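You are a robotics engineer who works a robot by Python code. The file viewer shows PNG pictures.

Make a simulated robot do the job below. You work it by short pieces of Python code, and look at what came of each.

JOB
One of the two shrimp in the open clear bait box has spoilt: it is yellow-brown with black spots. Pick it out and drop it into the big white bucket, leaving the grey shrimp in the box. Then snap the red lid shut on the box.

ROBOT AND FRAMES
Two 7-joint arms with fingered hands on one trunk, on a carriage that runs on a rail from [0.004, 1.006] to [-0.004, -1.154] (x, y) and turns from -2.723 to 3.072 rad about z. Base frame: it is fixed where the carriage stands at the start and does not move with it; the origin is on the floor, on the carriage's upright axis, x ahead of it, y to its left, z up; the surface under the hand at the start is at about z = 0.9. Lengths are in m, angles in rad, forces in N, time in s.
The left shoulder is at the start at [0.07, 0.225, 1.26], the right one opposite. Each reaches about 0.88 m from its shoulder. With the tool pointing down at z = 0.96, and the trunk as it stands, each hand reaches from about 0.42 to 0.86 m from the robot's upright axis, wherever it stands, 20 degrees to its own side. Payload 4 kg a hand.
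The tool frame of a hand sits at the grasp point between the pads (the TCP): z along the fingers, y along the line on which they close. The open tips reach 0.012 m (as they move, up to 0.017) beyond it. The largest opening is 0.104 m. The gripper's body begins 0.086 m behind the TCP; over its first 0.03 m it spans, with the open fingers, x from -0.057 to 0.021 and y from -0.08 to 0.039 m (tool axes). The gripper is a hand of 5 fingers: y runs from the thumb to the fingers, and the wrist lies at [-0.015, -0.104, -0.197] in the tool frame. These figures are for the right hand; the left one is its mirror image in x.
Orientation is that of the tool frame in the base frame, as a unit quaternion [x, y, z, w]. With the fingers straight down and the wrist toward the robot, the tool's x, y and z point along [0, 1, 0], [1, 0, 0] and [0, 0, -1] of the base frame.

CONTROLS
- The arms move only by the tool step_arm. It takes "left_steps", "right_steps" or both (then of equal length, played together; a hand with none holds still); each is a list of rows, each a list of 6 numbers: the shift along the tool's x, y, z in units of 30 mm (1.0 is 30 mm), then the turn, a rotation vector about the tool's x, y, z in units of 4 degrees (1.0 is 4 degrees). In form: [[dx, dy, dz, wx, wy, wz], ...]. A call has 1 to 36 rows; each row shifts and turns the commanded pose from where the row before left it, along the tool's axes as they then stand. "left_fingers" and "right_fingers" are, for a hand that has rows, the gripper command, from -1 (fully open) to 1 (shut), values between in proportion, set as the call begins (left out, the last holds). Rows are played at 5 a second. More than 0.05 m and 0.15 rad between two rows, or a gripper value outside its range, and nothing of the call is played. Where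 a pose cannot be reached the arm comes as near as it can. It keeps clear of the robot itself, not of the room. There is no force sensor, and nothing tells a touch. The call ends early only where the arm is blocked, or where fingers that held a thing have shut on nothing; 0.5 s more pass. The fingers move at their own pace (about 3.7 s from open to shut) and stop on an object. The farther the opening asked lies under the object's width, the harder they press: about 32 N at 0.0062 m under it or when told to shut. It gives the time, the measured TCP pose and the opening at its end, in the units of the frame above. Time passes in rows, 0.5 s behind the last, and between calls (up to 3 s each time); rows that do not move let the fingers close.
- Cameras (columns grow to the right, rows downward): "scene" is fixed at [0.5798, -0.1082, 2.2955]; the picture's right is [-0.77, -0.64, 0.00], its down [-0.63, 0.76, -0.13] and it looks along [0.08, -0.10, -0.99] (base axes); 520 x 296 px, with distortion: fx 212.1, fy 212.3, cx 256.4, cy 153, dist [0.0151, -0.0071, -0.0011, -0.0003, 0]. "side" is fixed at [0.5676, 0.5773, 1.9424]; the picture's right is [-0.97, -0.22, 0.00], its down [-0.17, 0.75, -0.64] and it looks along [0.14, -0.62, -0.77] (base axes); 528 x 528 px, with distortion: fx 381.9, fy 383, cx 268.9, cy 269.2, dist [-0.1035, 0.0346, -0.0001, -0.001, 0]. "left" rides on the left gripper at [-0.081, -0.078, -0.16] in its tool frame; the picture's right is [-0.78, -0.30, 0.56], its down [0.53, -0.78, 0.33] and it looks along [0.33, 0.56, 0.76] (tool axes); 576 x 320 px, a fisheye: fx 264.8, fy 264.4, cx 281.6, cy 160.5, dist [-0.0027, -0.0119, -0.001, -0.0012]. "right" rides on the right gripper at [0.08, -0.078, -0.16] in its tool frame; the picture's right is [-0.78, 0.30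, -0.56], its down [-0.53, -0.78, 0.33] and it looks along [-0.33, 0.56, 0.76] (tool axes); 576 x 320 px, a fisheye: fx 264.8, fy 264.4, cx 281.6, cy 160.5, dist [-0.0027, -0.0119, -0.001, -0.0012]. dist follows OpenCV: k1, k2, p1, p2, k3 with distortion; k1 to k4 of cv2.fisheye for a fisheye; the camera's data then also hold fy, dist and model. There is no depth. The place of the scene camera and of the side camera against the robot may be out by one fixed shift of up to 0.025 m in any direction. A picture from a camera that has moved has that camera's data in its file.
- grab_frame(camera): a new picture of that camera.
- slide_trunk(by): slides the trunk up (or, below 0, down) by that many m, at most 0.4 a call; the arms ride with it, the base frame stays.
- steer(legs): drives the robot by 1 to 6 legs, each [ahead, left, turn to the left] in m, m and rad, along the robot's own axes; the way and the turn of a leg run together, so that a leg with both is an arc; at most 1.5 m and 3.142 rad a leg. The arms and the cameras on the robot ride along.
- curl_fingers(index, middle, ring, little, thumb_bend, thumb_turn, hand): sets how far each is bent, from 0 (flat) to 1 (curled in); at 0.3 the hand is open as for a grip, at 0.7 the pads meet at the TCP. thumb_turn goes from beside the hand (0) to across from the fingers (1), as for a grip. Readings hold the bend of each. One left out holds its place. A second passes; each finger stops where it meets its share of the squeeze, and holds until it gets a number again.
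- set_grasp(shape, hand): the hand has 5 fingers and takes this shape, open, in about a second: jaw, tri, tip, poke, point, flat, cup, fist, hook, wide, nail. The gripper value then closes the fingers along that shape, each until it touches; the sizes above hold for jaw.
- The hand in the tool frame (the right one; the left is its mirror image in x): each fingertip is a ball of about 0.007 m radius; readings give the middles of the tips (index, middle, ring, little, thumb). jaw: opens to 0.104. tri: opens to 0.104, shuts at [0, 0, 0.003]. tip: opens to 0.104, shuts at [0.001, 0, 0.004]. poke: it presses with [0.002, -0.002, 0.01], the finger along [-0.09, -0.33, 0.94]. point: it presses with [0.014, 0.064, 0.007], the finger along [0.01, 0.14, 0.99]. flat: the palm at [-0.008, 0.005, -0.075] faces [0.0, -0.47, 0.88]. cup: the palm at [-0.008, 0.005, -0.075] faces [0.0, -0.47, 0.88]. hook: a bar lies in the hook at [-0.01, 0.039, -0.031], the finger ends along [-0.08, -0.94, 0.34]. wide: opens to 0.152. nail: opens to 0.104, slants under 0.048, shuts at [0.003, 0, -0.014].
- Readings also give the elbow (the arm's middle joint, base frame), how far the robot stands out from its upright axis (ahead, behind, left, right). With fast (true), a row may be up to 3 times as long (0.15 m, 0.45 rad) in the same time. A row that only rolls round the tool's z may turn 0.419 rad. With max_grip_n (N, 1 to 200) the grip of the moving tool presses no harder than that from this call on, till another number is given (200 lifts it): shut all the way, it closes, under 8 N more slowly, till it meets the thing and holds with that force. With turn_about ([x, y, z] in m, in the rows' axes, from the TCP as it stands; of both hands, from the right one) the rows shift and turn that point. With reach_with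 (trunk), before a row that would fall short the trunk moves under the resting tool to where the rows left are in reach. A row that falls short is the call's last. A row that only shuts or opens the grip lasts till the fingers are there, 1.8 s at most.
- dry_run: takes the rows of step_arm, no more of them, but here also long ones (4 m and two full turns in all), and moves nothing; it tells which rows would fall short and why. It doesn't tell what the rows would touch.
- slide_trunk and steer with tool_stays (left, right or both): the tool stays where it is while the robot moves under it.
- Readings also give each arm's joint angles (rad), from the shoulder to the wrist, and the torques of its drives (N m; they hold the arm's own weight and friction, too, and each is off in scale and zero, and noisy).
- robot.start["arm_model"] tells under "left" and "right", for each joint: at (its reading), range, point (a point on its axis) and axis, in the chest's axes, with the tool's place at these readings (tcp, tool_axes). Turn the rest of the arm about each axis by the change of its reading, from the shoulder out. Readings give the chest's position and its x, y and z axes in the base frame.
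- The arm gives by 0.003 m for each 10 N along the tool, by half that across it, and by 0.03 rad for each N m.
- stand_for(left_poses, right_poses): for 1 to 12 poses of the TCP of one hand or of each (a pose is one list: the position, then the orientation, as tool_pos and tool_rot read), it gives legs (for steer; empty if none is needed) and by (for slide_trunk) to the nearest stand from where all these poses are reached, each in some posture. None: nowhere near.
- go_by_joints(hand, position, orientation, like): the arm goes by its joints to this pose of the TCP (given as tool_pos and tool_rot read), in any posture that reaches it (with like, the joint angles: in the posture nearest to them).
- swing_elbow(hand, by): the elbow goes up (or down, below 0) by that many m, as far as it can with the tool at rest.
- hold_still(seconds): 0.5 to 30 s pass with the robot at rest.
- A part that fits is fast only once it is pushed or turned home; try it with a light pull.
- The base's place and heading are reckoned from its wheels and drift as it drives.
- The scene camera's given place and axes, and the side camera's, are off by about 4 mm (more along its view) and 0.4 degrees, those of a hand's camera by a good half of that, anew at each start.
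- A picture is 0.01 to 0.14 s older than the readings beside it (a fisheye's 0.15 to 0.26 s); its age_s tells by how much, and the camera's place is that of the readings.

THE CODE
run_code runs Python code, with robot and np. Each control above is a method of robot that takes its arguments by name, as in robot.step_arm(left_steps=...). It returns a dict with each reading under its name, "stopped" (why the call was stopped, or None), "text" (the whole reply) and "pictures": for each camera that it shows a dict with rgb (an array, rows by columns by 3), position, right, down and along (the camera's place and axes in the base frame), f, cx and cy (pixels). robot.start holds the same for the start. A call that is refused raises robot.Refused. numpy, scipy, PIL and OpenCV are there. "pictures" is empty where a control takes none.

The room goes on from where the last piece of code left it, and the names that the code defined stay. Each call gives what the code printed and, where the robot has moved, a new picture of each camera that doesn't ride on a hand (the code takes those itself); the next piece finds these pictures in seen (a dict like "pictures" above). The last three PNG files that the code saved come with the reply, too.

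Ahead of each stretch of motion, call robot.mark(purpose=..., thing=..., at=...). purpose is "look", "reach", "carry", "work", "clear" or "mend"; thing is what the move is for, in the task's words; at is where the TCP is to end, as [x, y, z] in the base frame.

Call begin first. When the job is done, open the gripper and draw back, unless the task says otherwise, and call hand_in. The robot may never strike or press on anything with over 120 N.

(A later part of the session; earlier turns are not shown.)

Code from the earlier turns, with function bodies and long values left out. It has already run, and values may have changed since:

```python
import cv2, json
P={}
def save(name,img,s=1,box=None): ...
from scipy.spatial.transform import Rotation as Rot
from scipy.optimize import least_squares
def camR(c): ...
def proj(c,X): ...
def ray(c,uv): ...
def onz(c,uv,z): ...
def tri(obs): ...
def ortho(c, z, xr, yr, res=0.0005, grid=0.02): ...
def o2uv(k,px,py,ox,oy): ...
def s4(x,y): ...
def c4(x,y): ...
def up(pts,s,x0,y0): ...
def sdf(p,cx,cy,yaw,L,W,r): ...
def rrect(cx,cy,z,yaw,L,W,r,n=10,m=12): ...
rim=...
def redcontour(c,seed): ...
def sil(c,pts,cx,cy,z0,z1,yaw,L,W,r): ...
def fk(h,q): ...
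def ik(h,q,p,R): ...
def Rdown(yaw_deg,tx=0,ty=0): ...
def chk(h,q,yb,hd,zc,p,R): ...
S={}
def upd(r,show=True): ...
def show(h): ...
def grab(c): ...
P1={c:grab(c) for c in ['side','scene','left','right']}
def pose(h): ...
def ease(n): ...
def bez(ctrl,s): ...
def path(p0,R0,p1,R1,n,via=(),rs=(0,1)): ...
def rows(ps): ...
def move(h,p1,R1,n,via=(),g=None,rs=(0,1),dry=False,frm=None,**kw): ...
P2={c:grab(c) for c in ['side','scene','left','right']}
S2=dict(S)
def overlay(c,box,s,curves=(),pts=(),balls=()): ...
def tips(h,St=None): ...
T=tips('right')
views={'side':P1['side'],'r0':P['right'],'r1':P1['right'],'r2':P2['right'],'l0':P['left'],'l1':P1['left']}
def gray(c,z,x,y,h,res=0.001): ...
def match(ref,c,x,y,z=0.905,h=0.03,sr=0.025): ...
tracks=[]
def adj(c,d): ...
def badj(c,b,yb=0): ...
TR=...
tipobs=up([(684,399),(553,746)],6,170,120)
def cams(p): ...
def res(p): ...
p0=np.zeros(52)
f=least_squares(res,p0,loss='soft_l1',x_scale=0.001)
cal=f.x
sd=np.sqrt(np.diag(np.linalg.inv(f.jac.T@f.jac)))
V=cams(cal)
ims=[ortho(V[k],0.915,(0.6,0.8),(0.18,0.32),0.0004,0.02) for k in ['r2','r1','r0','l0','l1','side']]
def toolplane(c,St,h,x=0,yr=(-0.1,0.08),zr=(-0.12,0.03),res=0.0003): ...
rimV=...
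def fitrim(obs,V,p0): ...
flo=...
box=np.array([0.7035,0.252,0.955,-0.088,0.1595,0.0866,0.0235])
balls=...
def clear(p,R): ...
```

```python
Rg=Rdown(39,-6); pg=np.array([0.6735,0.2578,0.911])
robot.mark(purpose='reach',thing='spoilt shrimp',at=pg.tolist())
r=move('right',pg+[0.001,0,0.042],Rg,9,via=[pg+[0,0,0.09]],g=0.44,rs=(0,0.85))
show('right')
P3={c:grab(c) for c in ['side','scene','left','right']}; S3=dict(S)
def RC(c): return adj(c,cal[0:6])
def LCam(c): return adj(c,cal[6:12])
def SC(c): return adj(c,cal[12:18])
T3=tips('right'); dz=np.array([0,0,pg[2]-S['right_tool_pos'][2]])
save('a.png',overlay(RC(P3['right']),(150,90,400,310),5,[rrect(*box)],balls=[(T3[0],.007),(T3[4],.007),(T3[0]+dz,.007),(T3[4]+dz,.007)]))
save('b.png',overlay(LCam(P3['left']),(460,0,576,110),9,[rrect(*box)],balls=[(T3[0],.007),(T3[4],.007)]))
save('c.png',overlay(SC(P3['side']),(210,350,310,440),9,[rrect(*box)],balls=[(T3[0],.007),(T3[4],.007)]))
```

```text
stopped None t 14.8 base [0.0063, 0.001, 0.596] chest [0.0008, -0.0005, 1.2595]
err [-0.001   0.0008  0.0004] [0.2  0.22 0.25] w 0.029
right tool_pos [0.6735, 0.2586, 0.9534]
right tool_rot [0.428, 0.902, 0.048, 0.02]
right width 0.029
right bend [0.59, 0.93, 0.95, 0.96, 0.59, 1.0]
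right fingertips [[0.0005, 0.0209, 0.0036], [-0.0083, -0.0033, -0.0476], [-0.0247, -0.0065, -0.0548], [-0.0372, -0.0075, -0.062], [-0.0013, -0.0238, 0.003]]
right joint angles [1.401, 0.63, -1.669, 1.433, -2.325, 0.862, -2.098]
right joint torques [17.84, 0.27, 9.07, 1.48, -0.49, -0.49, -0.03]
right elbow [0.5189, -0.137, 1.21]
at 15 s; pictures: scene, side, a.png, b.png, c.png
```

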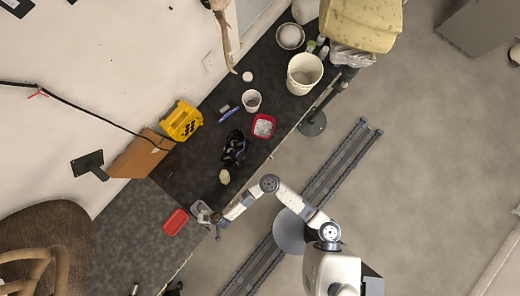

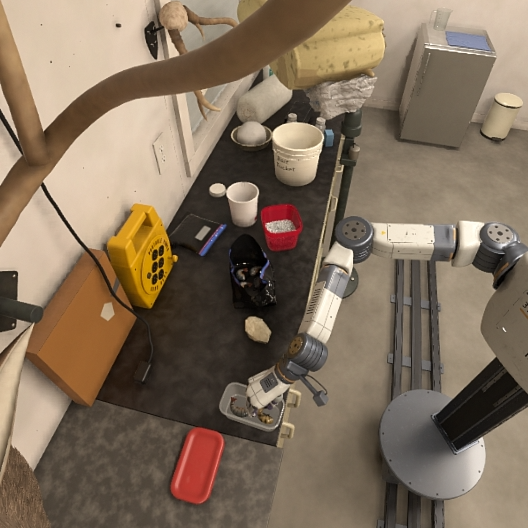

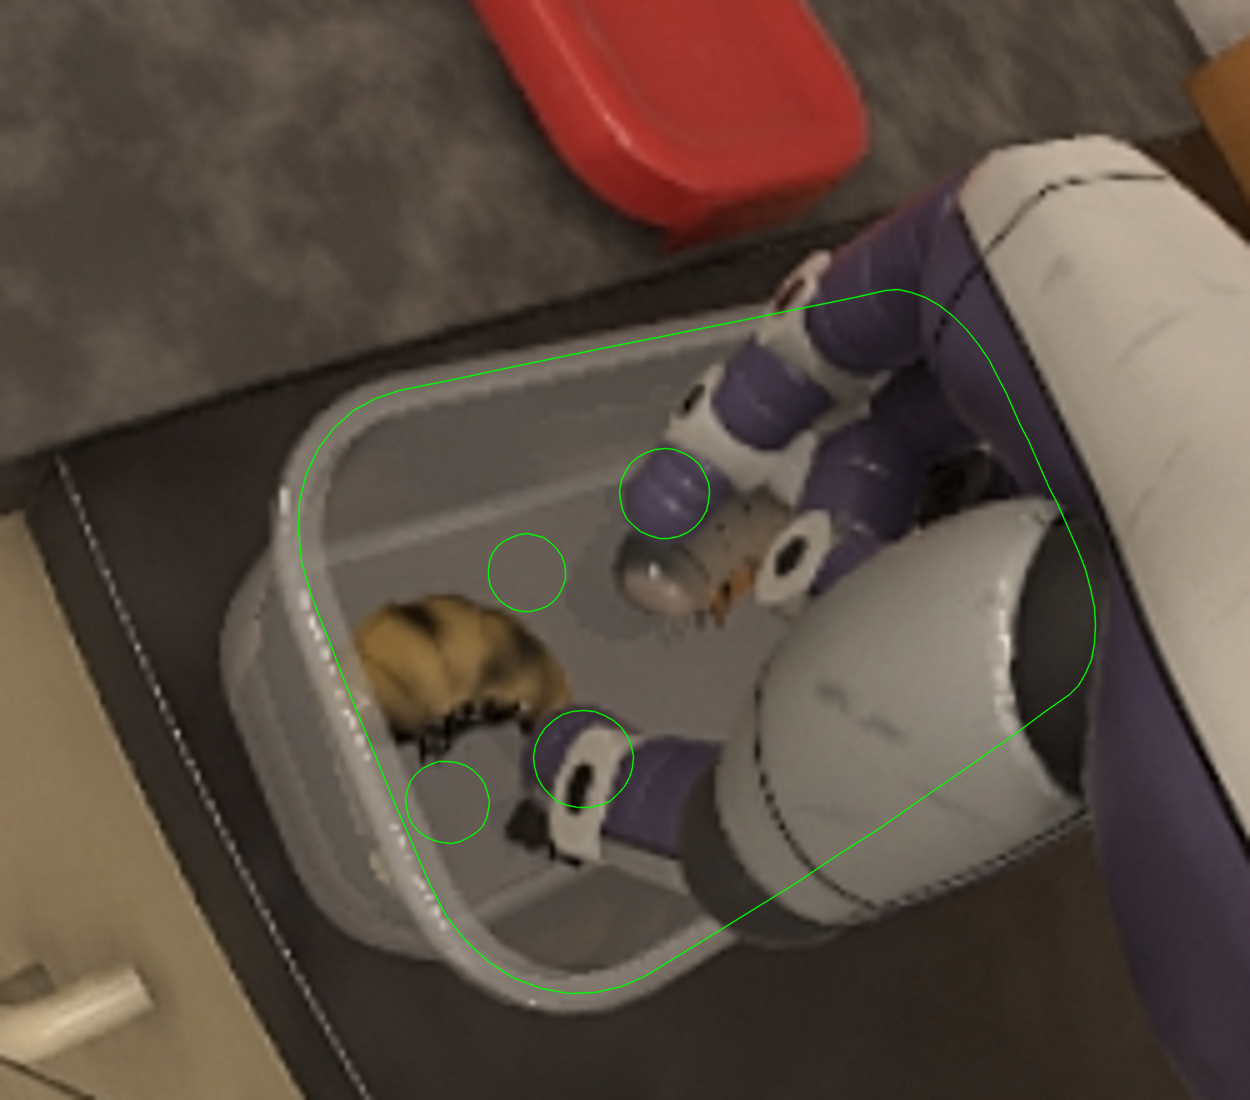

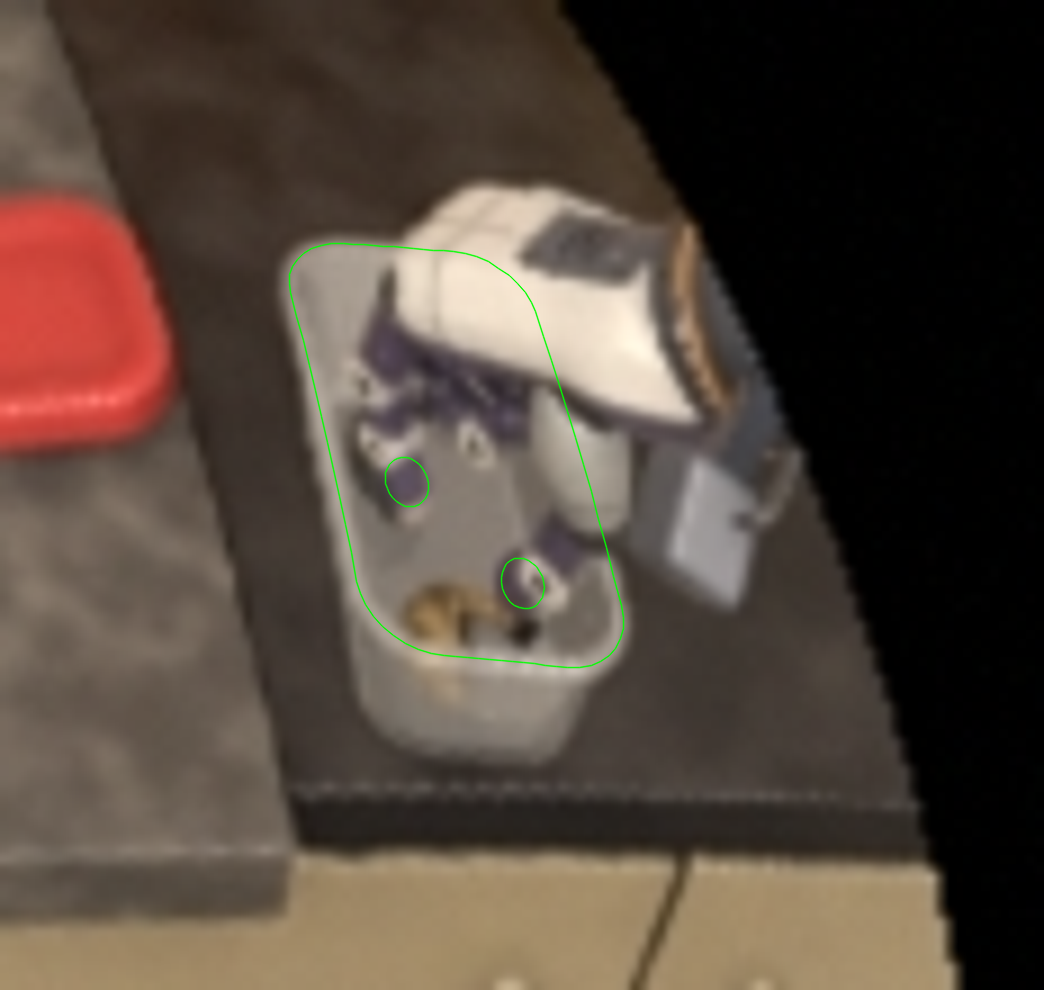

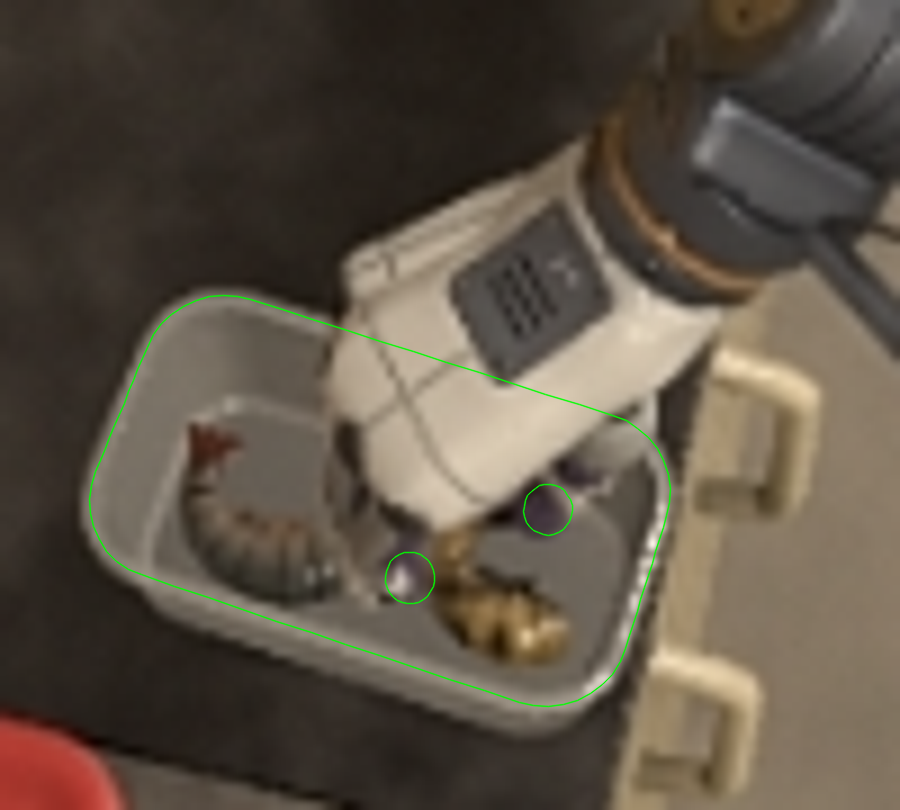

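```python
p,R=pose('right')
r=move('right',[p[0]+0.0005,p[1],0.911],R,6)
show('right')
P4={c:grab(c) for c in ['side','left','right']}; S4=dict(S)
T4=tips('right')
save('a.png',overlay(RC(P4['right']),(150,90,400,320),4,[rrect(*box)],balls=[(T4[0],.007),(T4[4],.007)]))
save('b.png',overlay(LCam(P4['left']),(460,0,576,110),7,[rrect(*box)],balls=[(T4[0],.007),(T4[4],.007)]))
```

```text
stopped None t 16.3 base [0.0063, 0.001, 0.596] chest [-0.0012, 0.0011, 1.2599]
err [-0.0009  0.0001  0.0083] [0.05 0.1  0.01] w 0.0291
right tool_pos [0.6731, 0.2587, 0.9193]
right tool_rot [0.428, 0.902, 0.048, 0.019]
right width 0.0291
right bend [0.59, 0.93, 0.95, 0.96, 0.59, 1.0]
right fingertips [[0.0005, 0.0209, 0.0036], [-0.0083, -0.0033, -0.0476], [-0.0247, -0.0065, -0.0548], [-0.0372, -0.0075, -0.062], [-0.0002, -0.0228, 0.0034]]
right joint angles [1.34, 0.6, -1.681, 1.37, -2.374, 0.803, -2.077]
right joint torques [12.55, -0.02, 4.66, 0.72, 0.21, 0.15, -0.19]
right elbow [0.516, -0.1314, 1.1917]
at 16 s; pictures: scene, side, a.png, b.png
```

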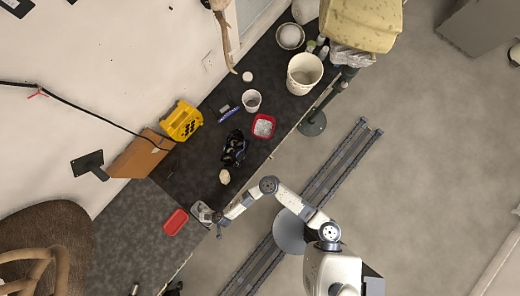

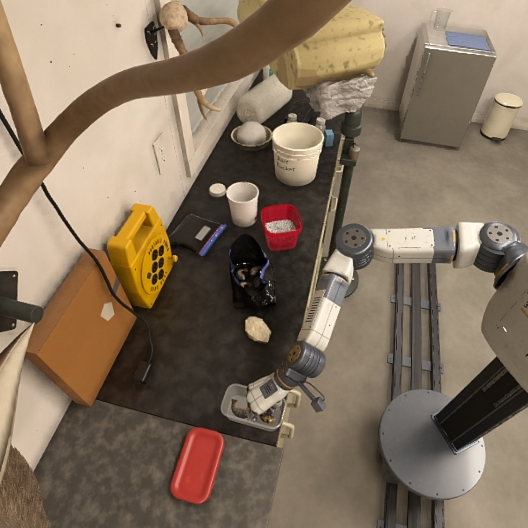

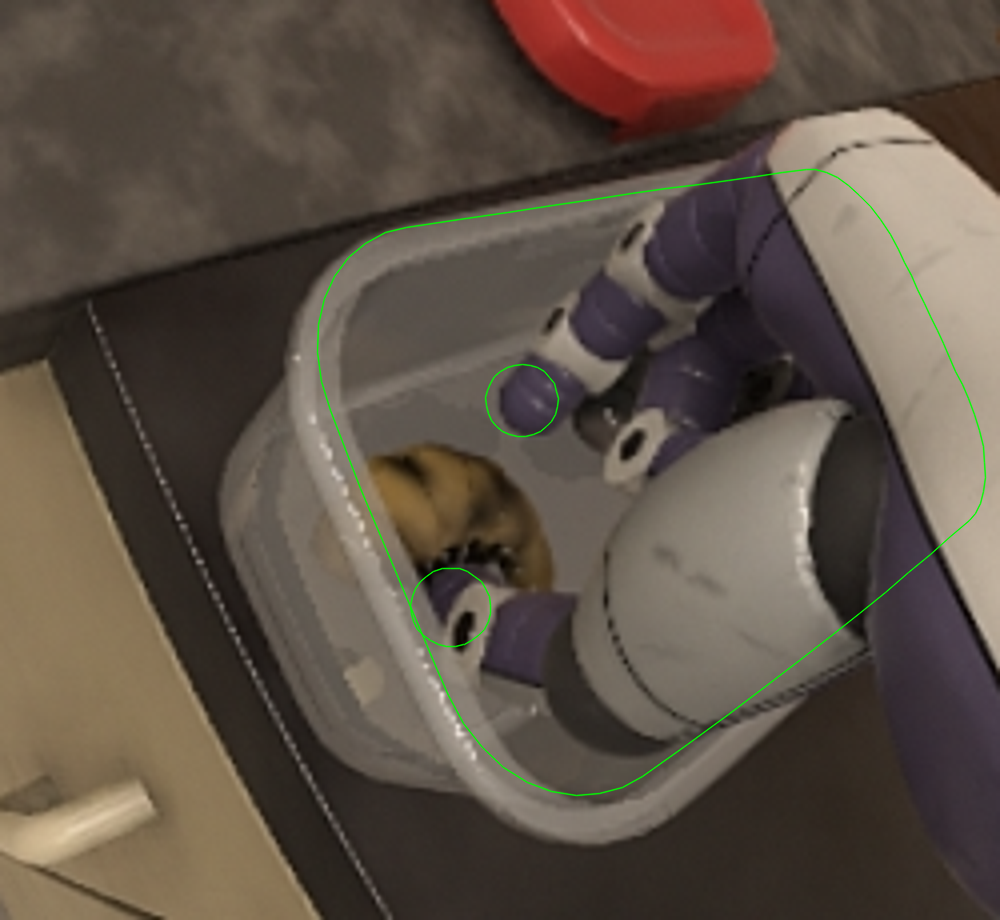

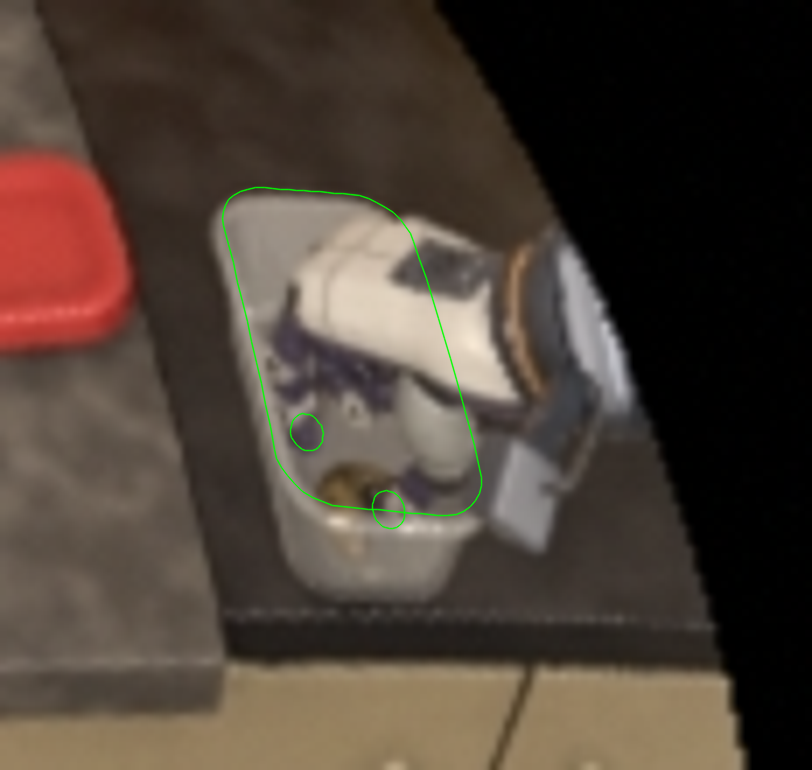

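```python
def wrench(h,Sa,Sb):
    q=Sb[h+'_joint angles']; pp,RR,pts,ax=fk(h,q)
    J=np.r_[np.cross(ax,pp-pts).T,ax.T]; dt=np.array(Sb[h+'_joint torques'])-Sa[h+'_joint torques']
    w=np.linalg.lstsq(J.T,-dt,rcond=None)[0]; C=np.array(Sb['chest axes']).T
    return (C@w[:3]).round(1),(C@w[3:]).round(2)
print(S4['chest axes'],wrench('right',S3,S4))
V4={'r':RC(P4['right']),'l':LCam(P4['left']),'s':SC(P4['side'])}
save('a.png',overlay(V4['r'],(200,190,380,320),6))
save('b.png',np.hstack([overlay(LCam(P3['left']),(480,20,560,100),8,[rrect(*box)]),overlay(V4['l'],(480,20,560,100),8,[rrect(*box)])]))
save('c.png',overlay(V4['s'],(210,360,310,445),10,[rrect(*box)],balls=[(T4[0],.007),(T4[4],.007)]))
```

```text
[[0.8249, 0.5652, 0.0016], [-0.5652, 0.8249, -0.0004], [-0.0015, -0.0006, 1.0]] (array([-2.7, -2.6,  9.3]), array([ 0.89, -0.58, -0.27]))
at 16 s; pictures: a.png, b.png, c.png
```

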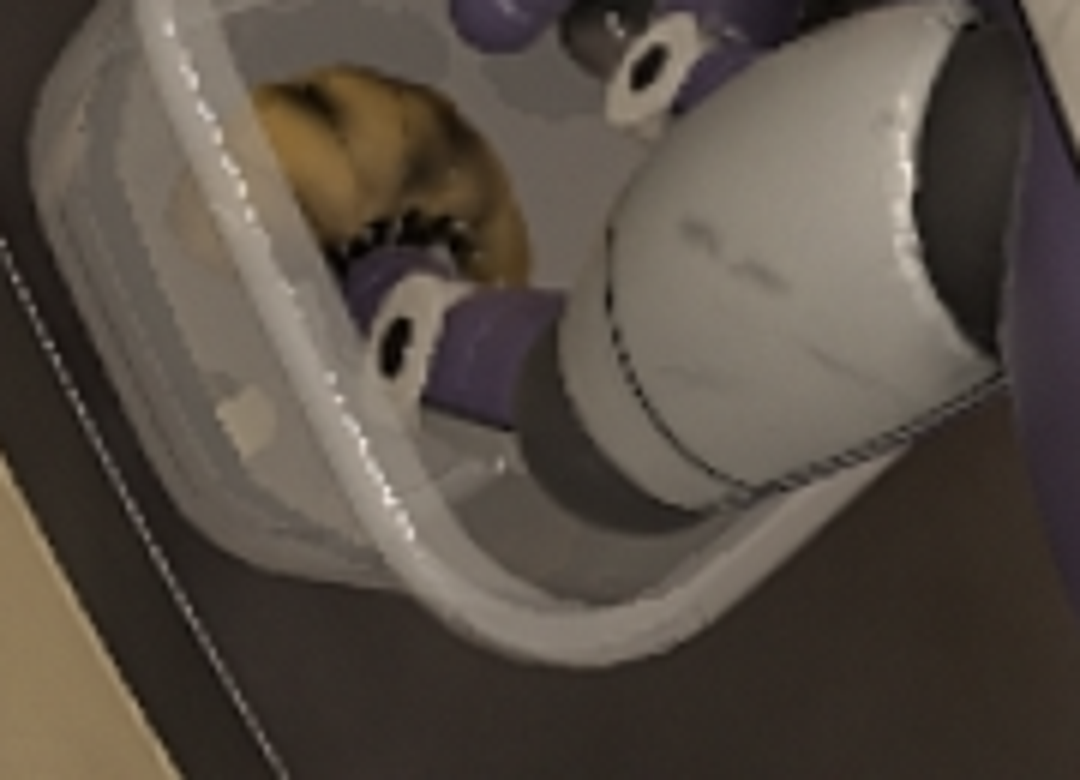

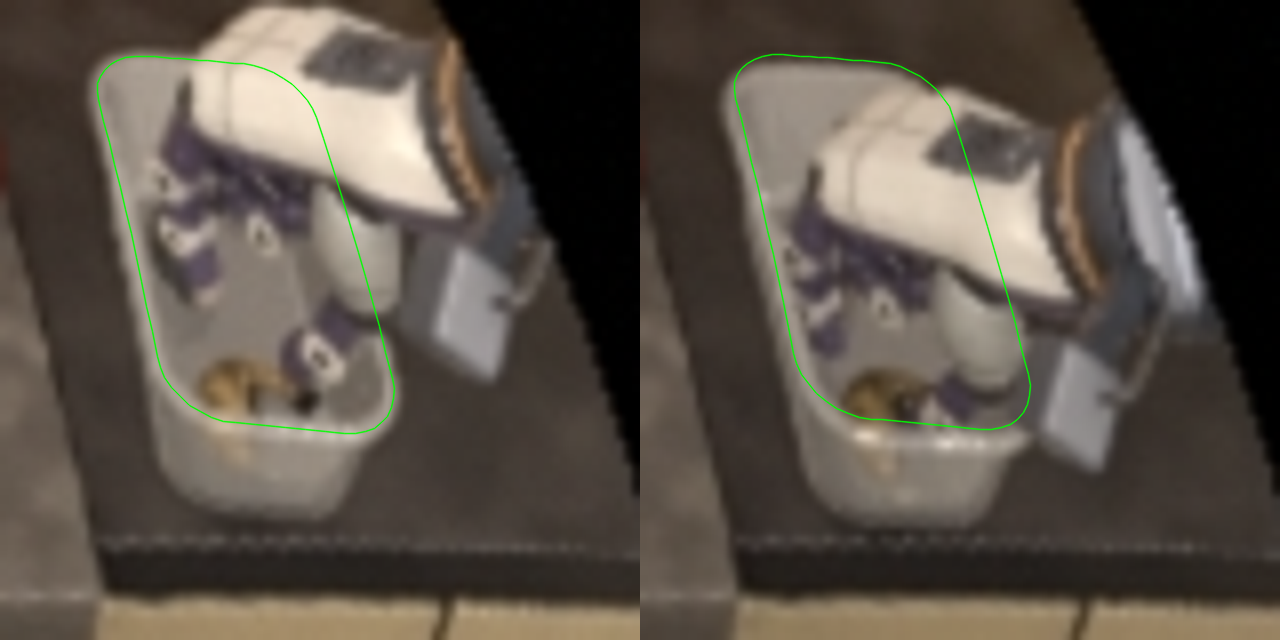

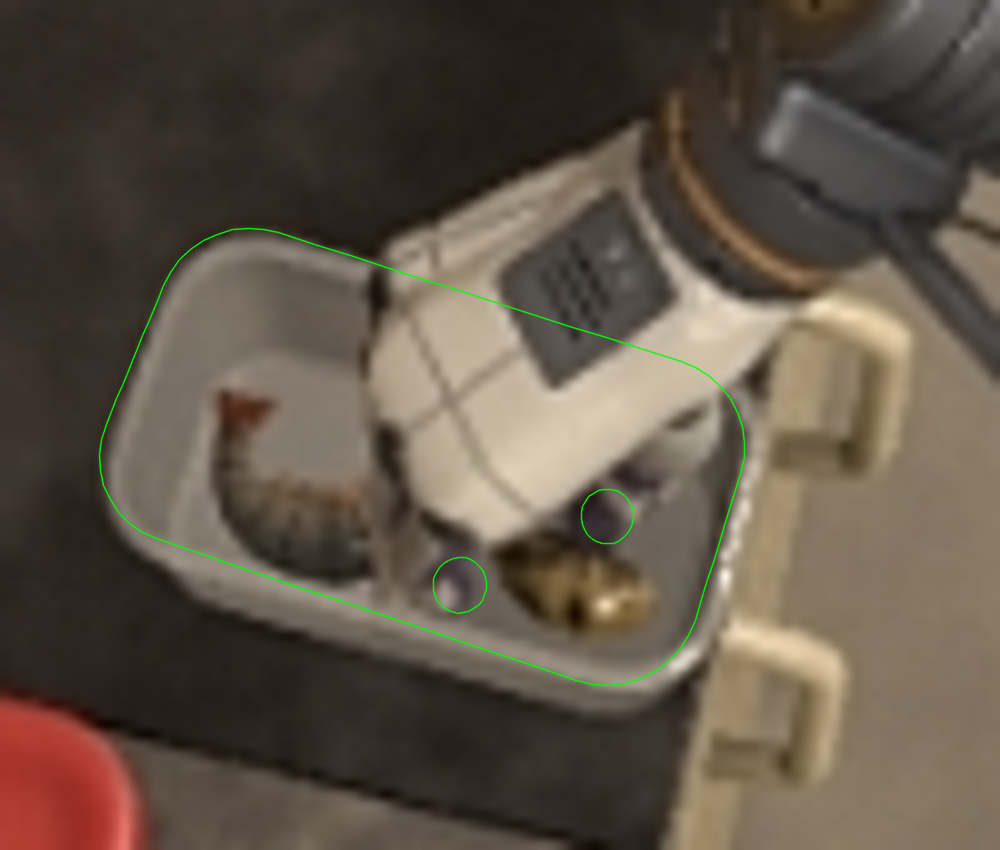

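```python
print(tri([(V['r2'],up([(262,578)],6,170,120)[0]),(RC(P3['right']),up([(418,615)],5,150,90)[0]),(V['side'],up([(575,358)],5,150,350)[0]),(V['r0'],up([(358,757)],8,0,35)[0])]))
r=upd(robot.step_arm(right_steps=[[0]*6]*2,right_fingers=0.62,max_grip_n=8))
show('right')
P5={c:grab(c) for c in ['side','left','right']}; S5=dict(S)
T5=tips('right'); print(T5[[0,4]],wrench('right',S3,S5))
save('a.png',overlay(RC(P5['right']),(150,90,400,320),4,[rrect(*box)],balls=[(T5[0],.007),(T5[4],.007)]))
save('b.png',overlay(LCam(P5['left']),(480,20,560,100),8,[rrect(*box)],balls=[(T5[0],.007),(T5[4],.007)]))
save('c.png',overlay(SC(P5['side']),(210,360,310,445),8,[rrect(*box)],balls=[(T5[0],.007),(T5[4],.007)]))
```

```text
(array([0.66566265, 0.27292271, 0.90876899]), [array([0.9, 0.4]), array([0.1, 0.5]), array([-0.4,  0.1]), array([-0.6,  0.5])])
stopped None t 17.9 base [0.0064, 0.001, 0.596] chest [-0.0007, 0.0012, 1.2597]
right tool_pos [0.6739, 0.2595, 0.9162]
right tool_rot [0.428, 0.902, 0.049, 0.019]
right width 0.0183
right bend [0.67, 0.99, 1.0, 1.0, 0.63, 1.0]
right fingertips [[0.0014, 0.0124, 0.0035], [-0.008, -0.0036, -0.0562], [-0.0234, -0.0067, -0.0643], [-0.0369, -0.0076, -0.0683], [0.0013, -0.0126, 0.0006]]
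right joint angles [1.337, 0.602, -1.681, 1.372, -2.382, 0.801, -2.072]
right joint torques [14.27, 0.63, 6.35, 0.79, -0.13, -0.15, -0.12]
right elbow [0.5182, -0.1293, 1.187]
[[0.68283645 0.26863205 0.91402845]
 [0.66341367 0.25262877 0.91429398]] (array([-1.9, -0.6,  6.4]), array([ 0.15, -0.26, -0.24]))
at 18 s; pictures: scene, side, a.png, b.png, c.png
```

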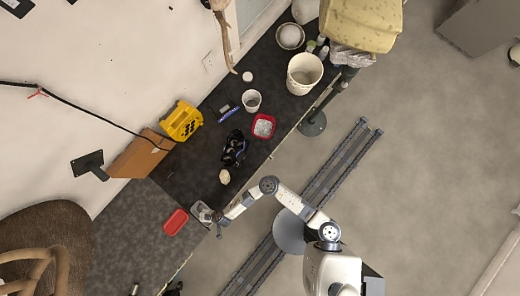

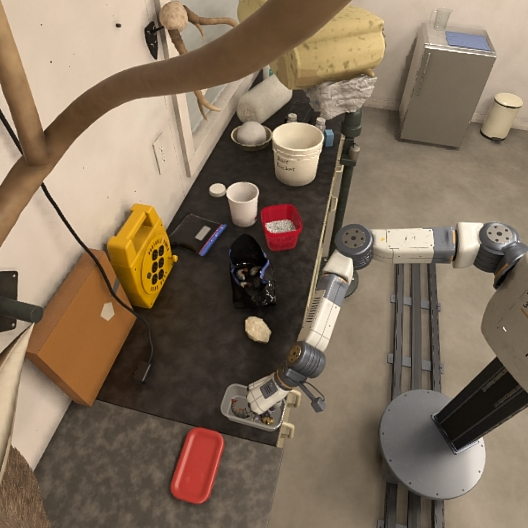

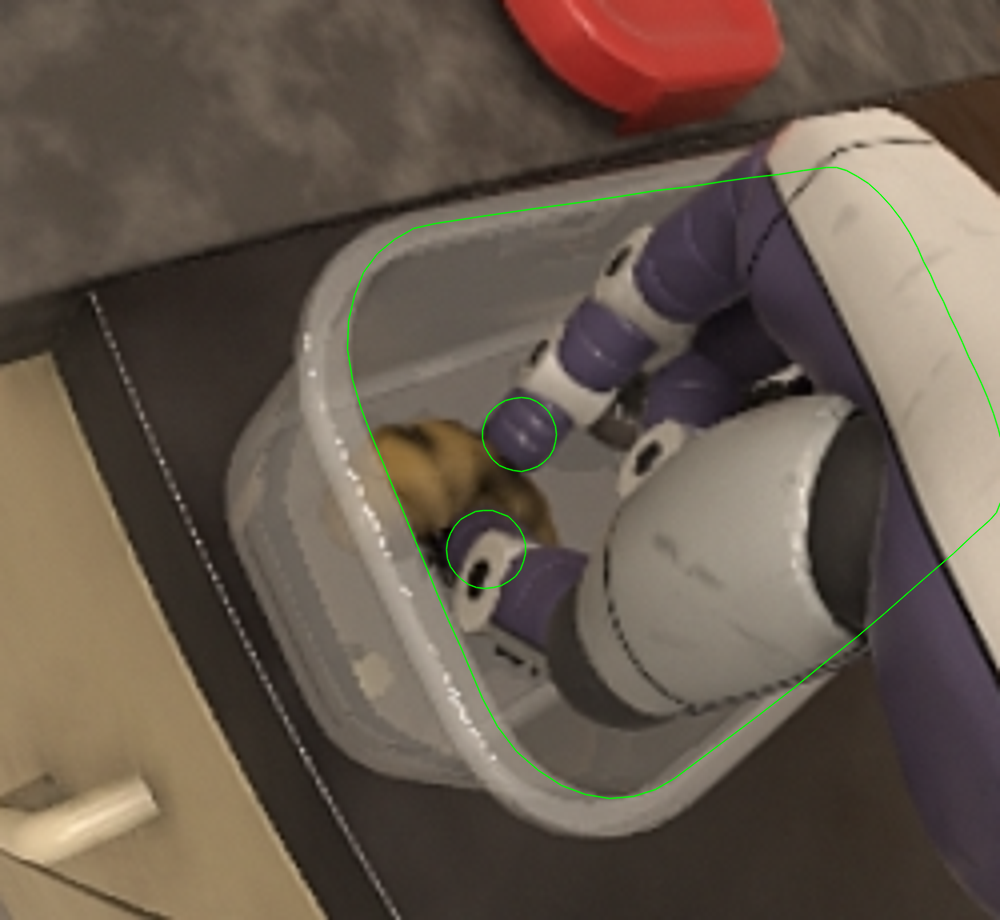

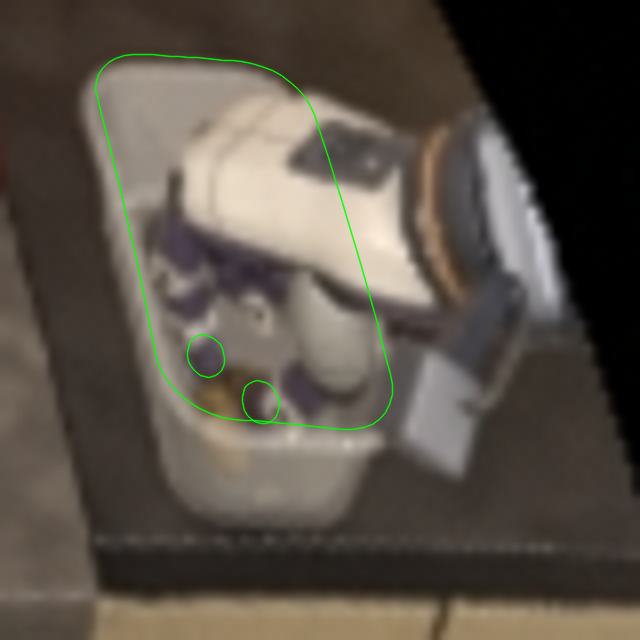

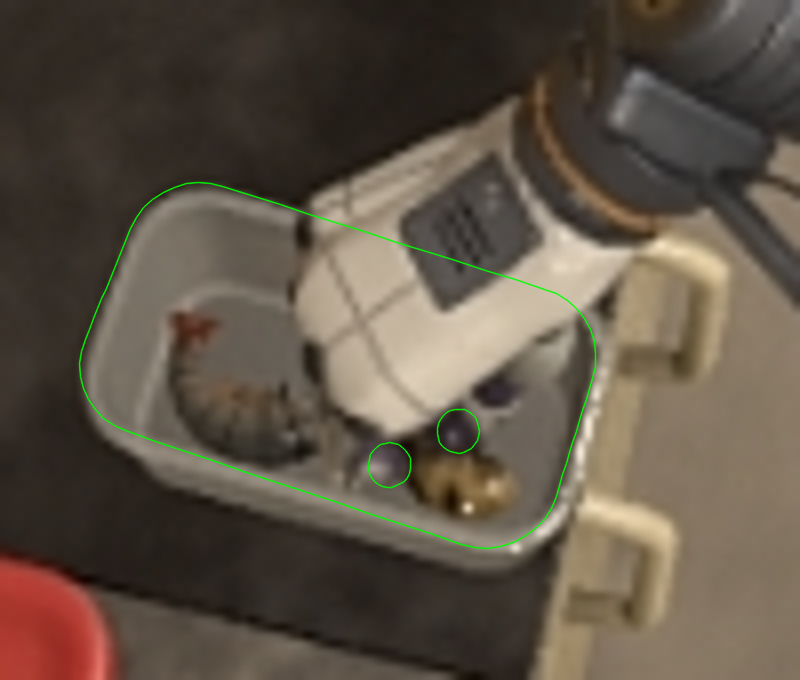

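```python
from scipy.spatial import cKDTree
rim0=rrect(0,0,0,0,*box[4:7],n=80,m=300)
def fit6(obs,p0=None):
    def res(p):
        C=Rot.from_euler('xyz',p[3:6]).apply(rim0)+p[:3]; out=[]
        for c,pts in obs:
            uv=proj(c,C); pts=np.array(pts); d,i=cKDTree(uv).query(pts)
            t=uv[(i+1)%len(uv)]-uv[i-1]; t/=np.linalg.norm(t,axis=1)[:,None]; e=pts-uv[i]
            out+=list(t[:,0]*e[:,1]-t[:,1]*e[:,0])
        return np.array(out)
    f=least_squares(res,p0 if p0 is not None else [*box[:3],0,0,box[3]],x_scale=[.001]*3+[.01]*3,diff_step=1e-5)
    print(f.x[:3].round(4),np.degrees(f.x[3:]).round(1),'rms',np.std(f.fun).round(2)); return f.x
V5={'r':RC(P5['right']),'l':LCam(P5['left']),'s':SC(P5['side'])}
fit6([(V[k],rimV[k]) for k in rimV]+[(RC(P3['right']),up([(297,520),(315,450),(360,405),(420,385),(600,345),(740,318),(312,600),(360,730),(420,880),(470,950),(570,995),(650,972),(720,928)],5,150,90))])
b5=fit6([(V5['r'],up([(310,340),(322,290),(360,245),(410,220),(500,203),(600,187),(700,170),(315,390),(345,460),(400,585),(455,700),(495,765),(545,805),(600,820),(660,800),(720,750),(790,685)],4,150,90)),
(V5['l'],up([(87,105),(100,77),(130,68),(200,71),(100,170),(125,270),(150,375),(175,415),(220,435),(290,440),(350,441),(380,432)],8,480,20)),
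(V5['s'],up([(85,375),(110,300),(150,220),(200,192),(270,208),(110,428),(200,463),(350,512),(480,550),(530,543),(565,505),(590,430),(607,365)],8,210,360))])
def avg(cam,n=6):
    cs=[grab(cam) for i in range(n)]; c=dict(cs[-1]); c['rgb']=np.mean([k['rgb'].astype(float) for k in cs],0).round().astype(np.uint8); return c
def br(im,g=1.5): return np.clip(im.astype(float)*g,0,255).astype(np.uint8)
save('a.png',br(np.hstack([overlay(V4['r'],(225,165,325,275),6),overlay(V5['r'],(225,165,325,275),6)]),1.7))
save('b.png',br(np.hstack([overlay(P3['scene'],(185,190,235,235),10),overlay(avg('scene'),(185,190,235,235),10)]),1.2))
save('c.png',br(np.hstack([overlay(c,(480,30,550,95),7) for c in (P3['left'],P4['left'],P5['left'])]),1.3))
```

```text
[0.7036 0.2522 0.954 ] [ 0.4 -0.  -4.8] rms 0.41
[0.6978 0.2545 0.9566] [-0.5  0.4 -2.8] rms 0.61
at 18 s; pictures: a.png, b.png, c.png
```

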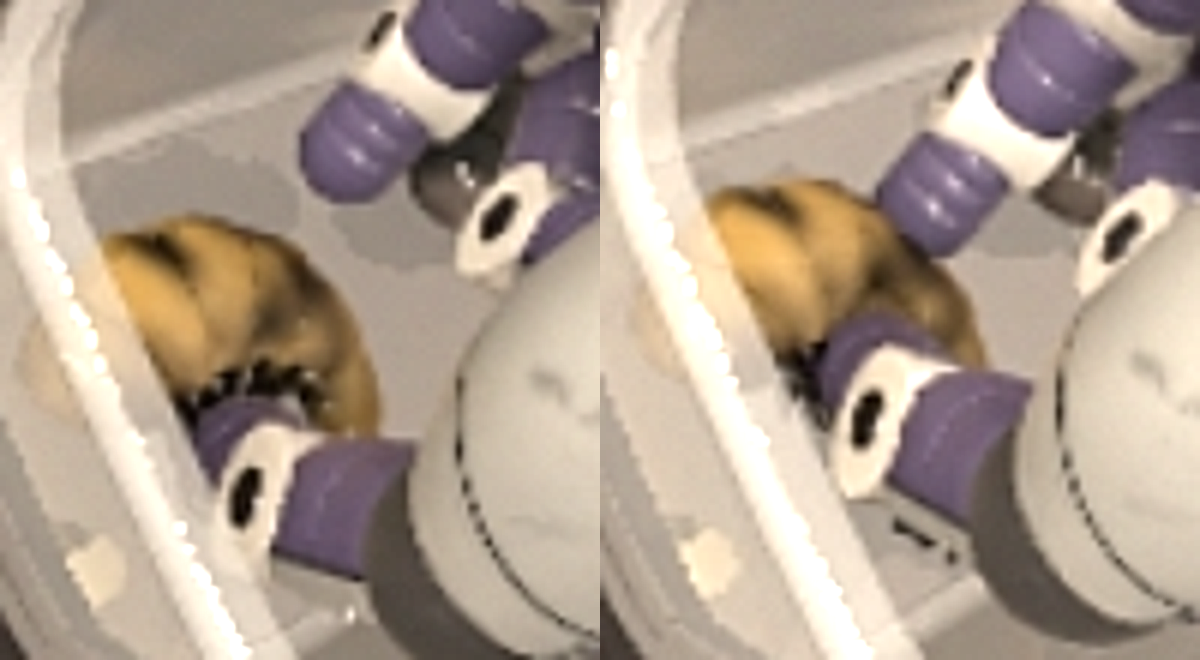

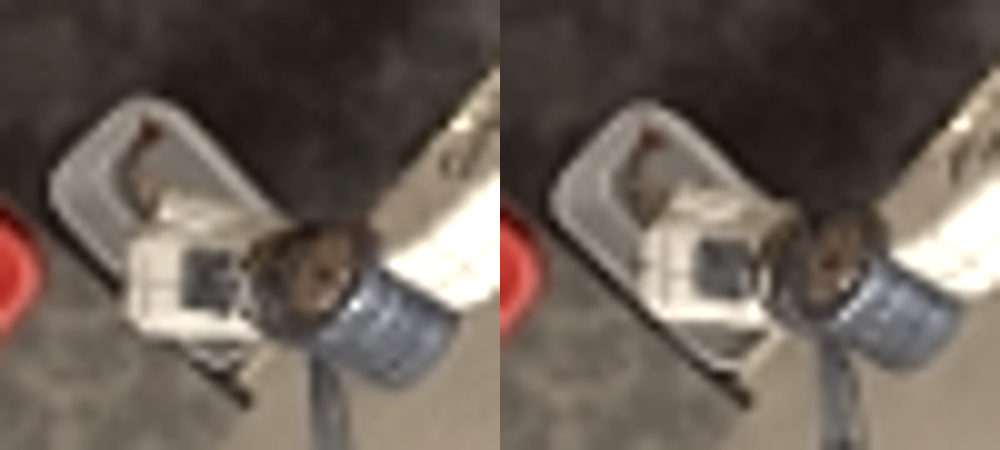

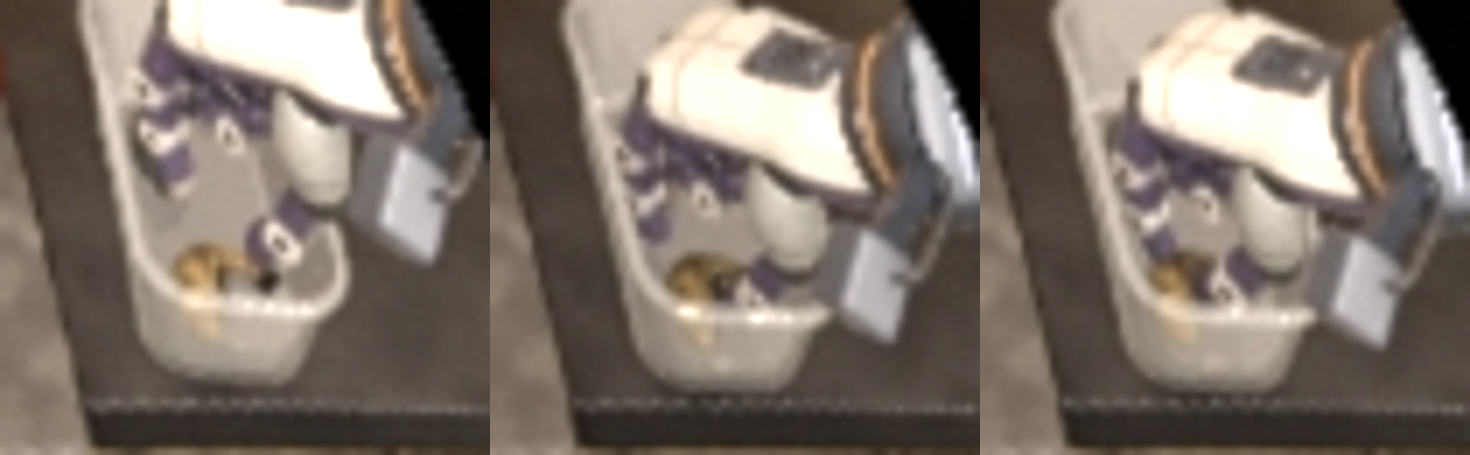

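```python
r=upd(robot.step_arm(right_steps=[[0]*6],right_fingers=1.0,max_grip_n=8))
show('right')
P6={c:grab(c) for c in ['side','left','right']}; S6=dict(S)
T6=tips('right'); print(T6[[0,4]],wrench('right',S3,S6))
save('a.png',br(np.hstack([overlay(V5['r'],(225,165,325,275),6),overlay(RC(P6['right']),(225,165,325,275),6)]),1.7))
save('c.png',overlay(SC(P6['side']),(210,360,310,445),8,[rrect(*box)],balls=[(T6[0],.007),(T6[4],.007)]))
```

```text
stopped None t 18.6 base [0.0064, 0.001, 0.596] chest [-0.001, 0.0012, 1.2597]
right tool_pos [0.6735, 0.2598, 0.917]
right tool_rot [0.428, 0.902, 0.049, 0.019]
right width 0.0143
right bend [0.68, 1.0, 1.0, 1.0, 0.65, 1.0]
right fingertips [[0.001, 0.0099, 0.0031], [-0.0077, -0.0023, -0.0578], [-0.025, -0.0047, -0.065], [-0.0376, -0.0058, -0.0696], [-0.0003, -0.0107, 0.002]]
right joint angles [1.337, 0.602, -1.681, 1.372, -2.382, 0.801, -2.072]
right joint torques [14.56, 0.92, 5.79, 0.9, -0.12, 0.0, -0.17]
right elbow [0.5182, -0.1293, 1.187]
[[0.68073255 0.2670218  0.9149614 ]
 [0.66559695 0.25298534 0.91388839]] (array([-1.3,  0.6,  5.5]), array([ 0.4 , -0.23, -0.33]))
at 19 s; pictures: scene, side, a.png, c.png
```

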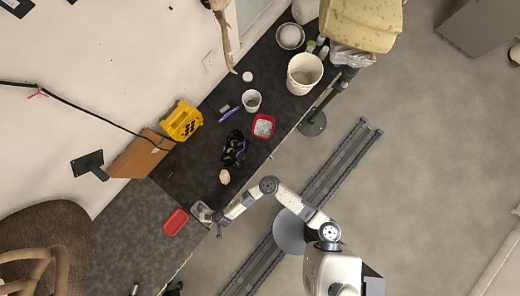

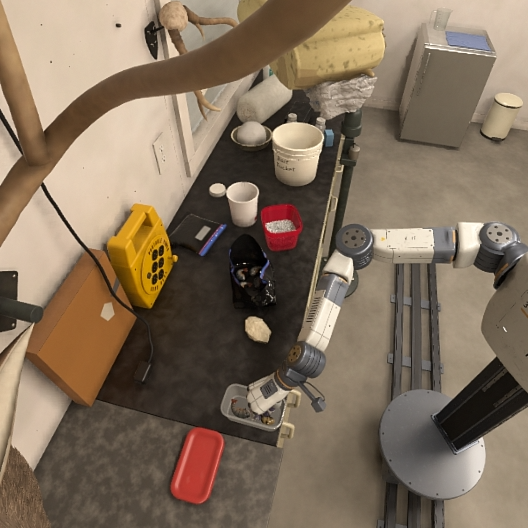

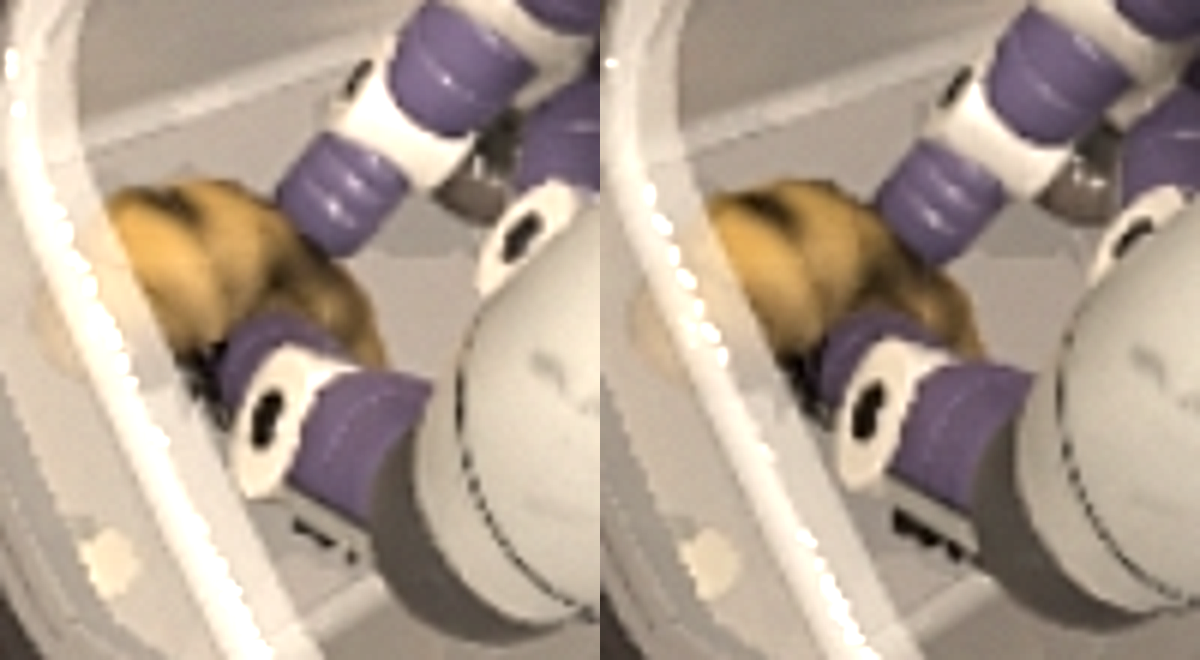

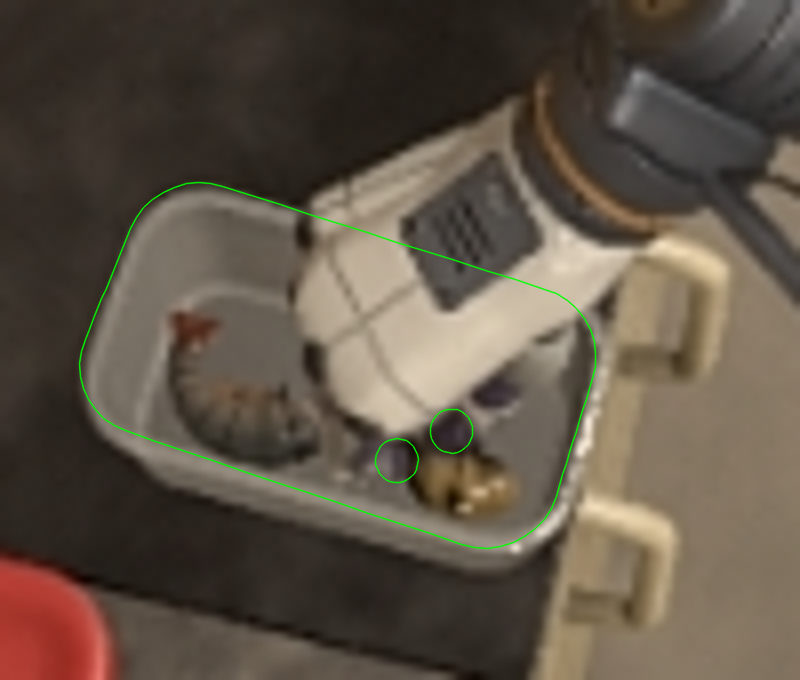

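```python
robot.mark(purpose='carry',thing='spoilt shrimp',at=[0.77,-0.78,1.10])
p,R=pose('right'); pc=np.array([0.6735,0.259,0.911])
r=move('right',[0.683,0.256,1.0],R,9,via=[[0.6735,0.259,0.93]],frm=(pc,R))
show('right')
P7={c:grab(c) for c in ['side','left','right','scene']}; S7=dict(S)
T7=tips('right'); print(T7[[0,4]],wrench('right',S3,S7))
save('a.png',br(overlay(RC(P7['right']),(150,90,400,320),4,[rrect(*box)]),1.3))
save('b.png',overlay(LCam(P7['left']),(480,10,560,100),9,[rrect(*box)],balls=[(T7[0],.007),(T7[4],.007)]))
save('c.png',overlay(SC(P7['side']),(210,350,310,445),8,[rrect(*box)],balls=[(T7[0],.007),(T7[4],.007)]))
```

```text
stopped None t 20.9 base [0.0064, 0.001, 0.596] chest [0.0011, 0.0, 1.2595]
err [ 0.0013  0.0002 -0.0002] [-0.3  -0.1  -0.12] w 0.0122
right tool_pos [0.6843, 0.2562, 0.9998]
right tool_rot [0.429, 0.902, 0.047, 0.021]
right width 0.0122
right bend [0.68, 1.0, 1.0, 1.0, 0.66, 1.0]
right fingertips [[0.0004, 0.0098, 0.0038], [-0.0088, -0.0027, -0.0591], [-0.025, -0.0047, -0.065], [-0.0376, -0.0058, -0.0696], [-0.0003, -0.0107, 0.002]]
right joint angles [1.475, 0.649, -1.641, 1.44, -2.227, 0.911, -2.18]
right joint torques [18.53, -0.46, 9.29, 0.43, -0.3, -0.48, -0.1]
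right elbow [0.5235, -0.1427, 1.2348]
[[0.69190745 0.26291449 0.99702831]
 [0.67638837 0.24938538 0.99671016]] (array([-5.3, -5.3, -0.6]), array([ 1.23, -1.23, -0.19]))
at 21 s; pictures: scene, side, a.png, b.png, c.png
```

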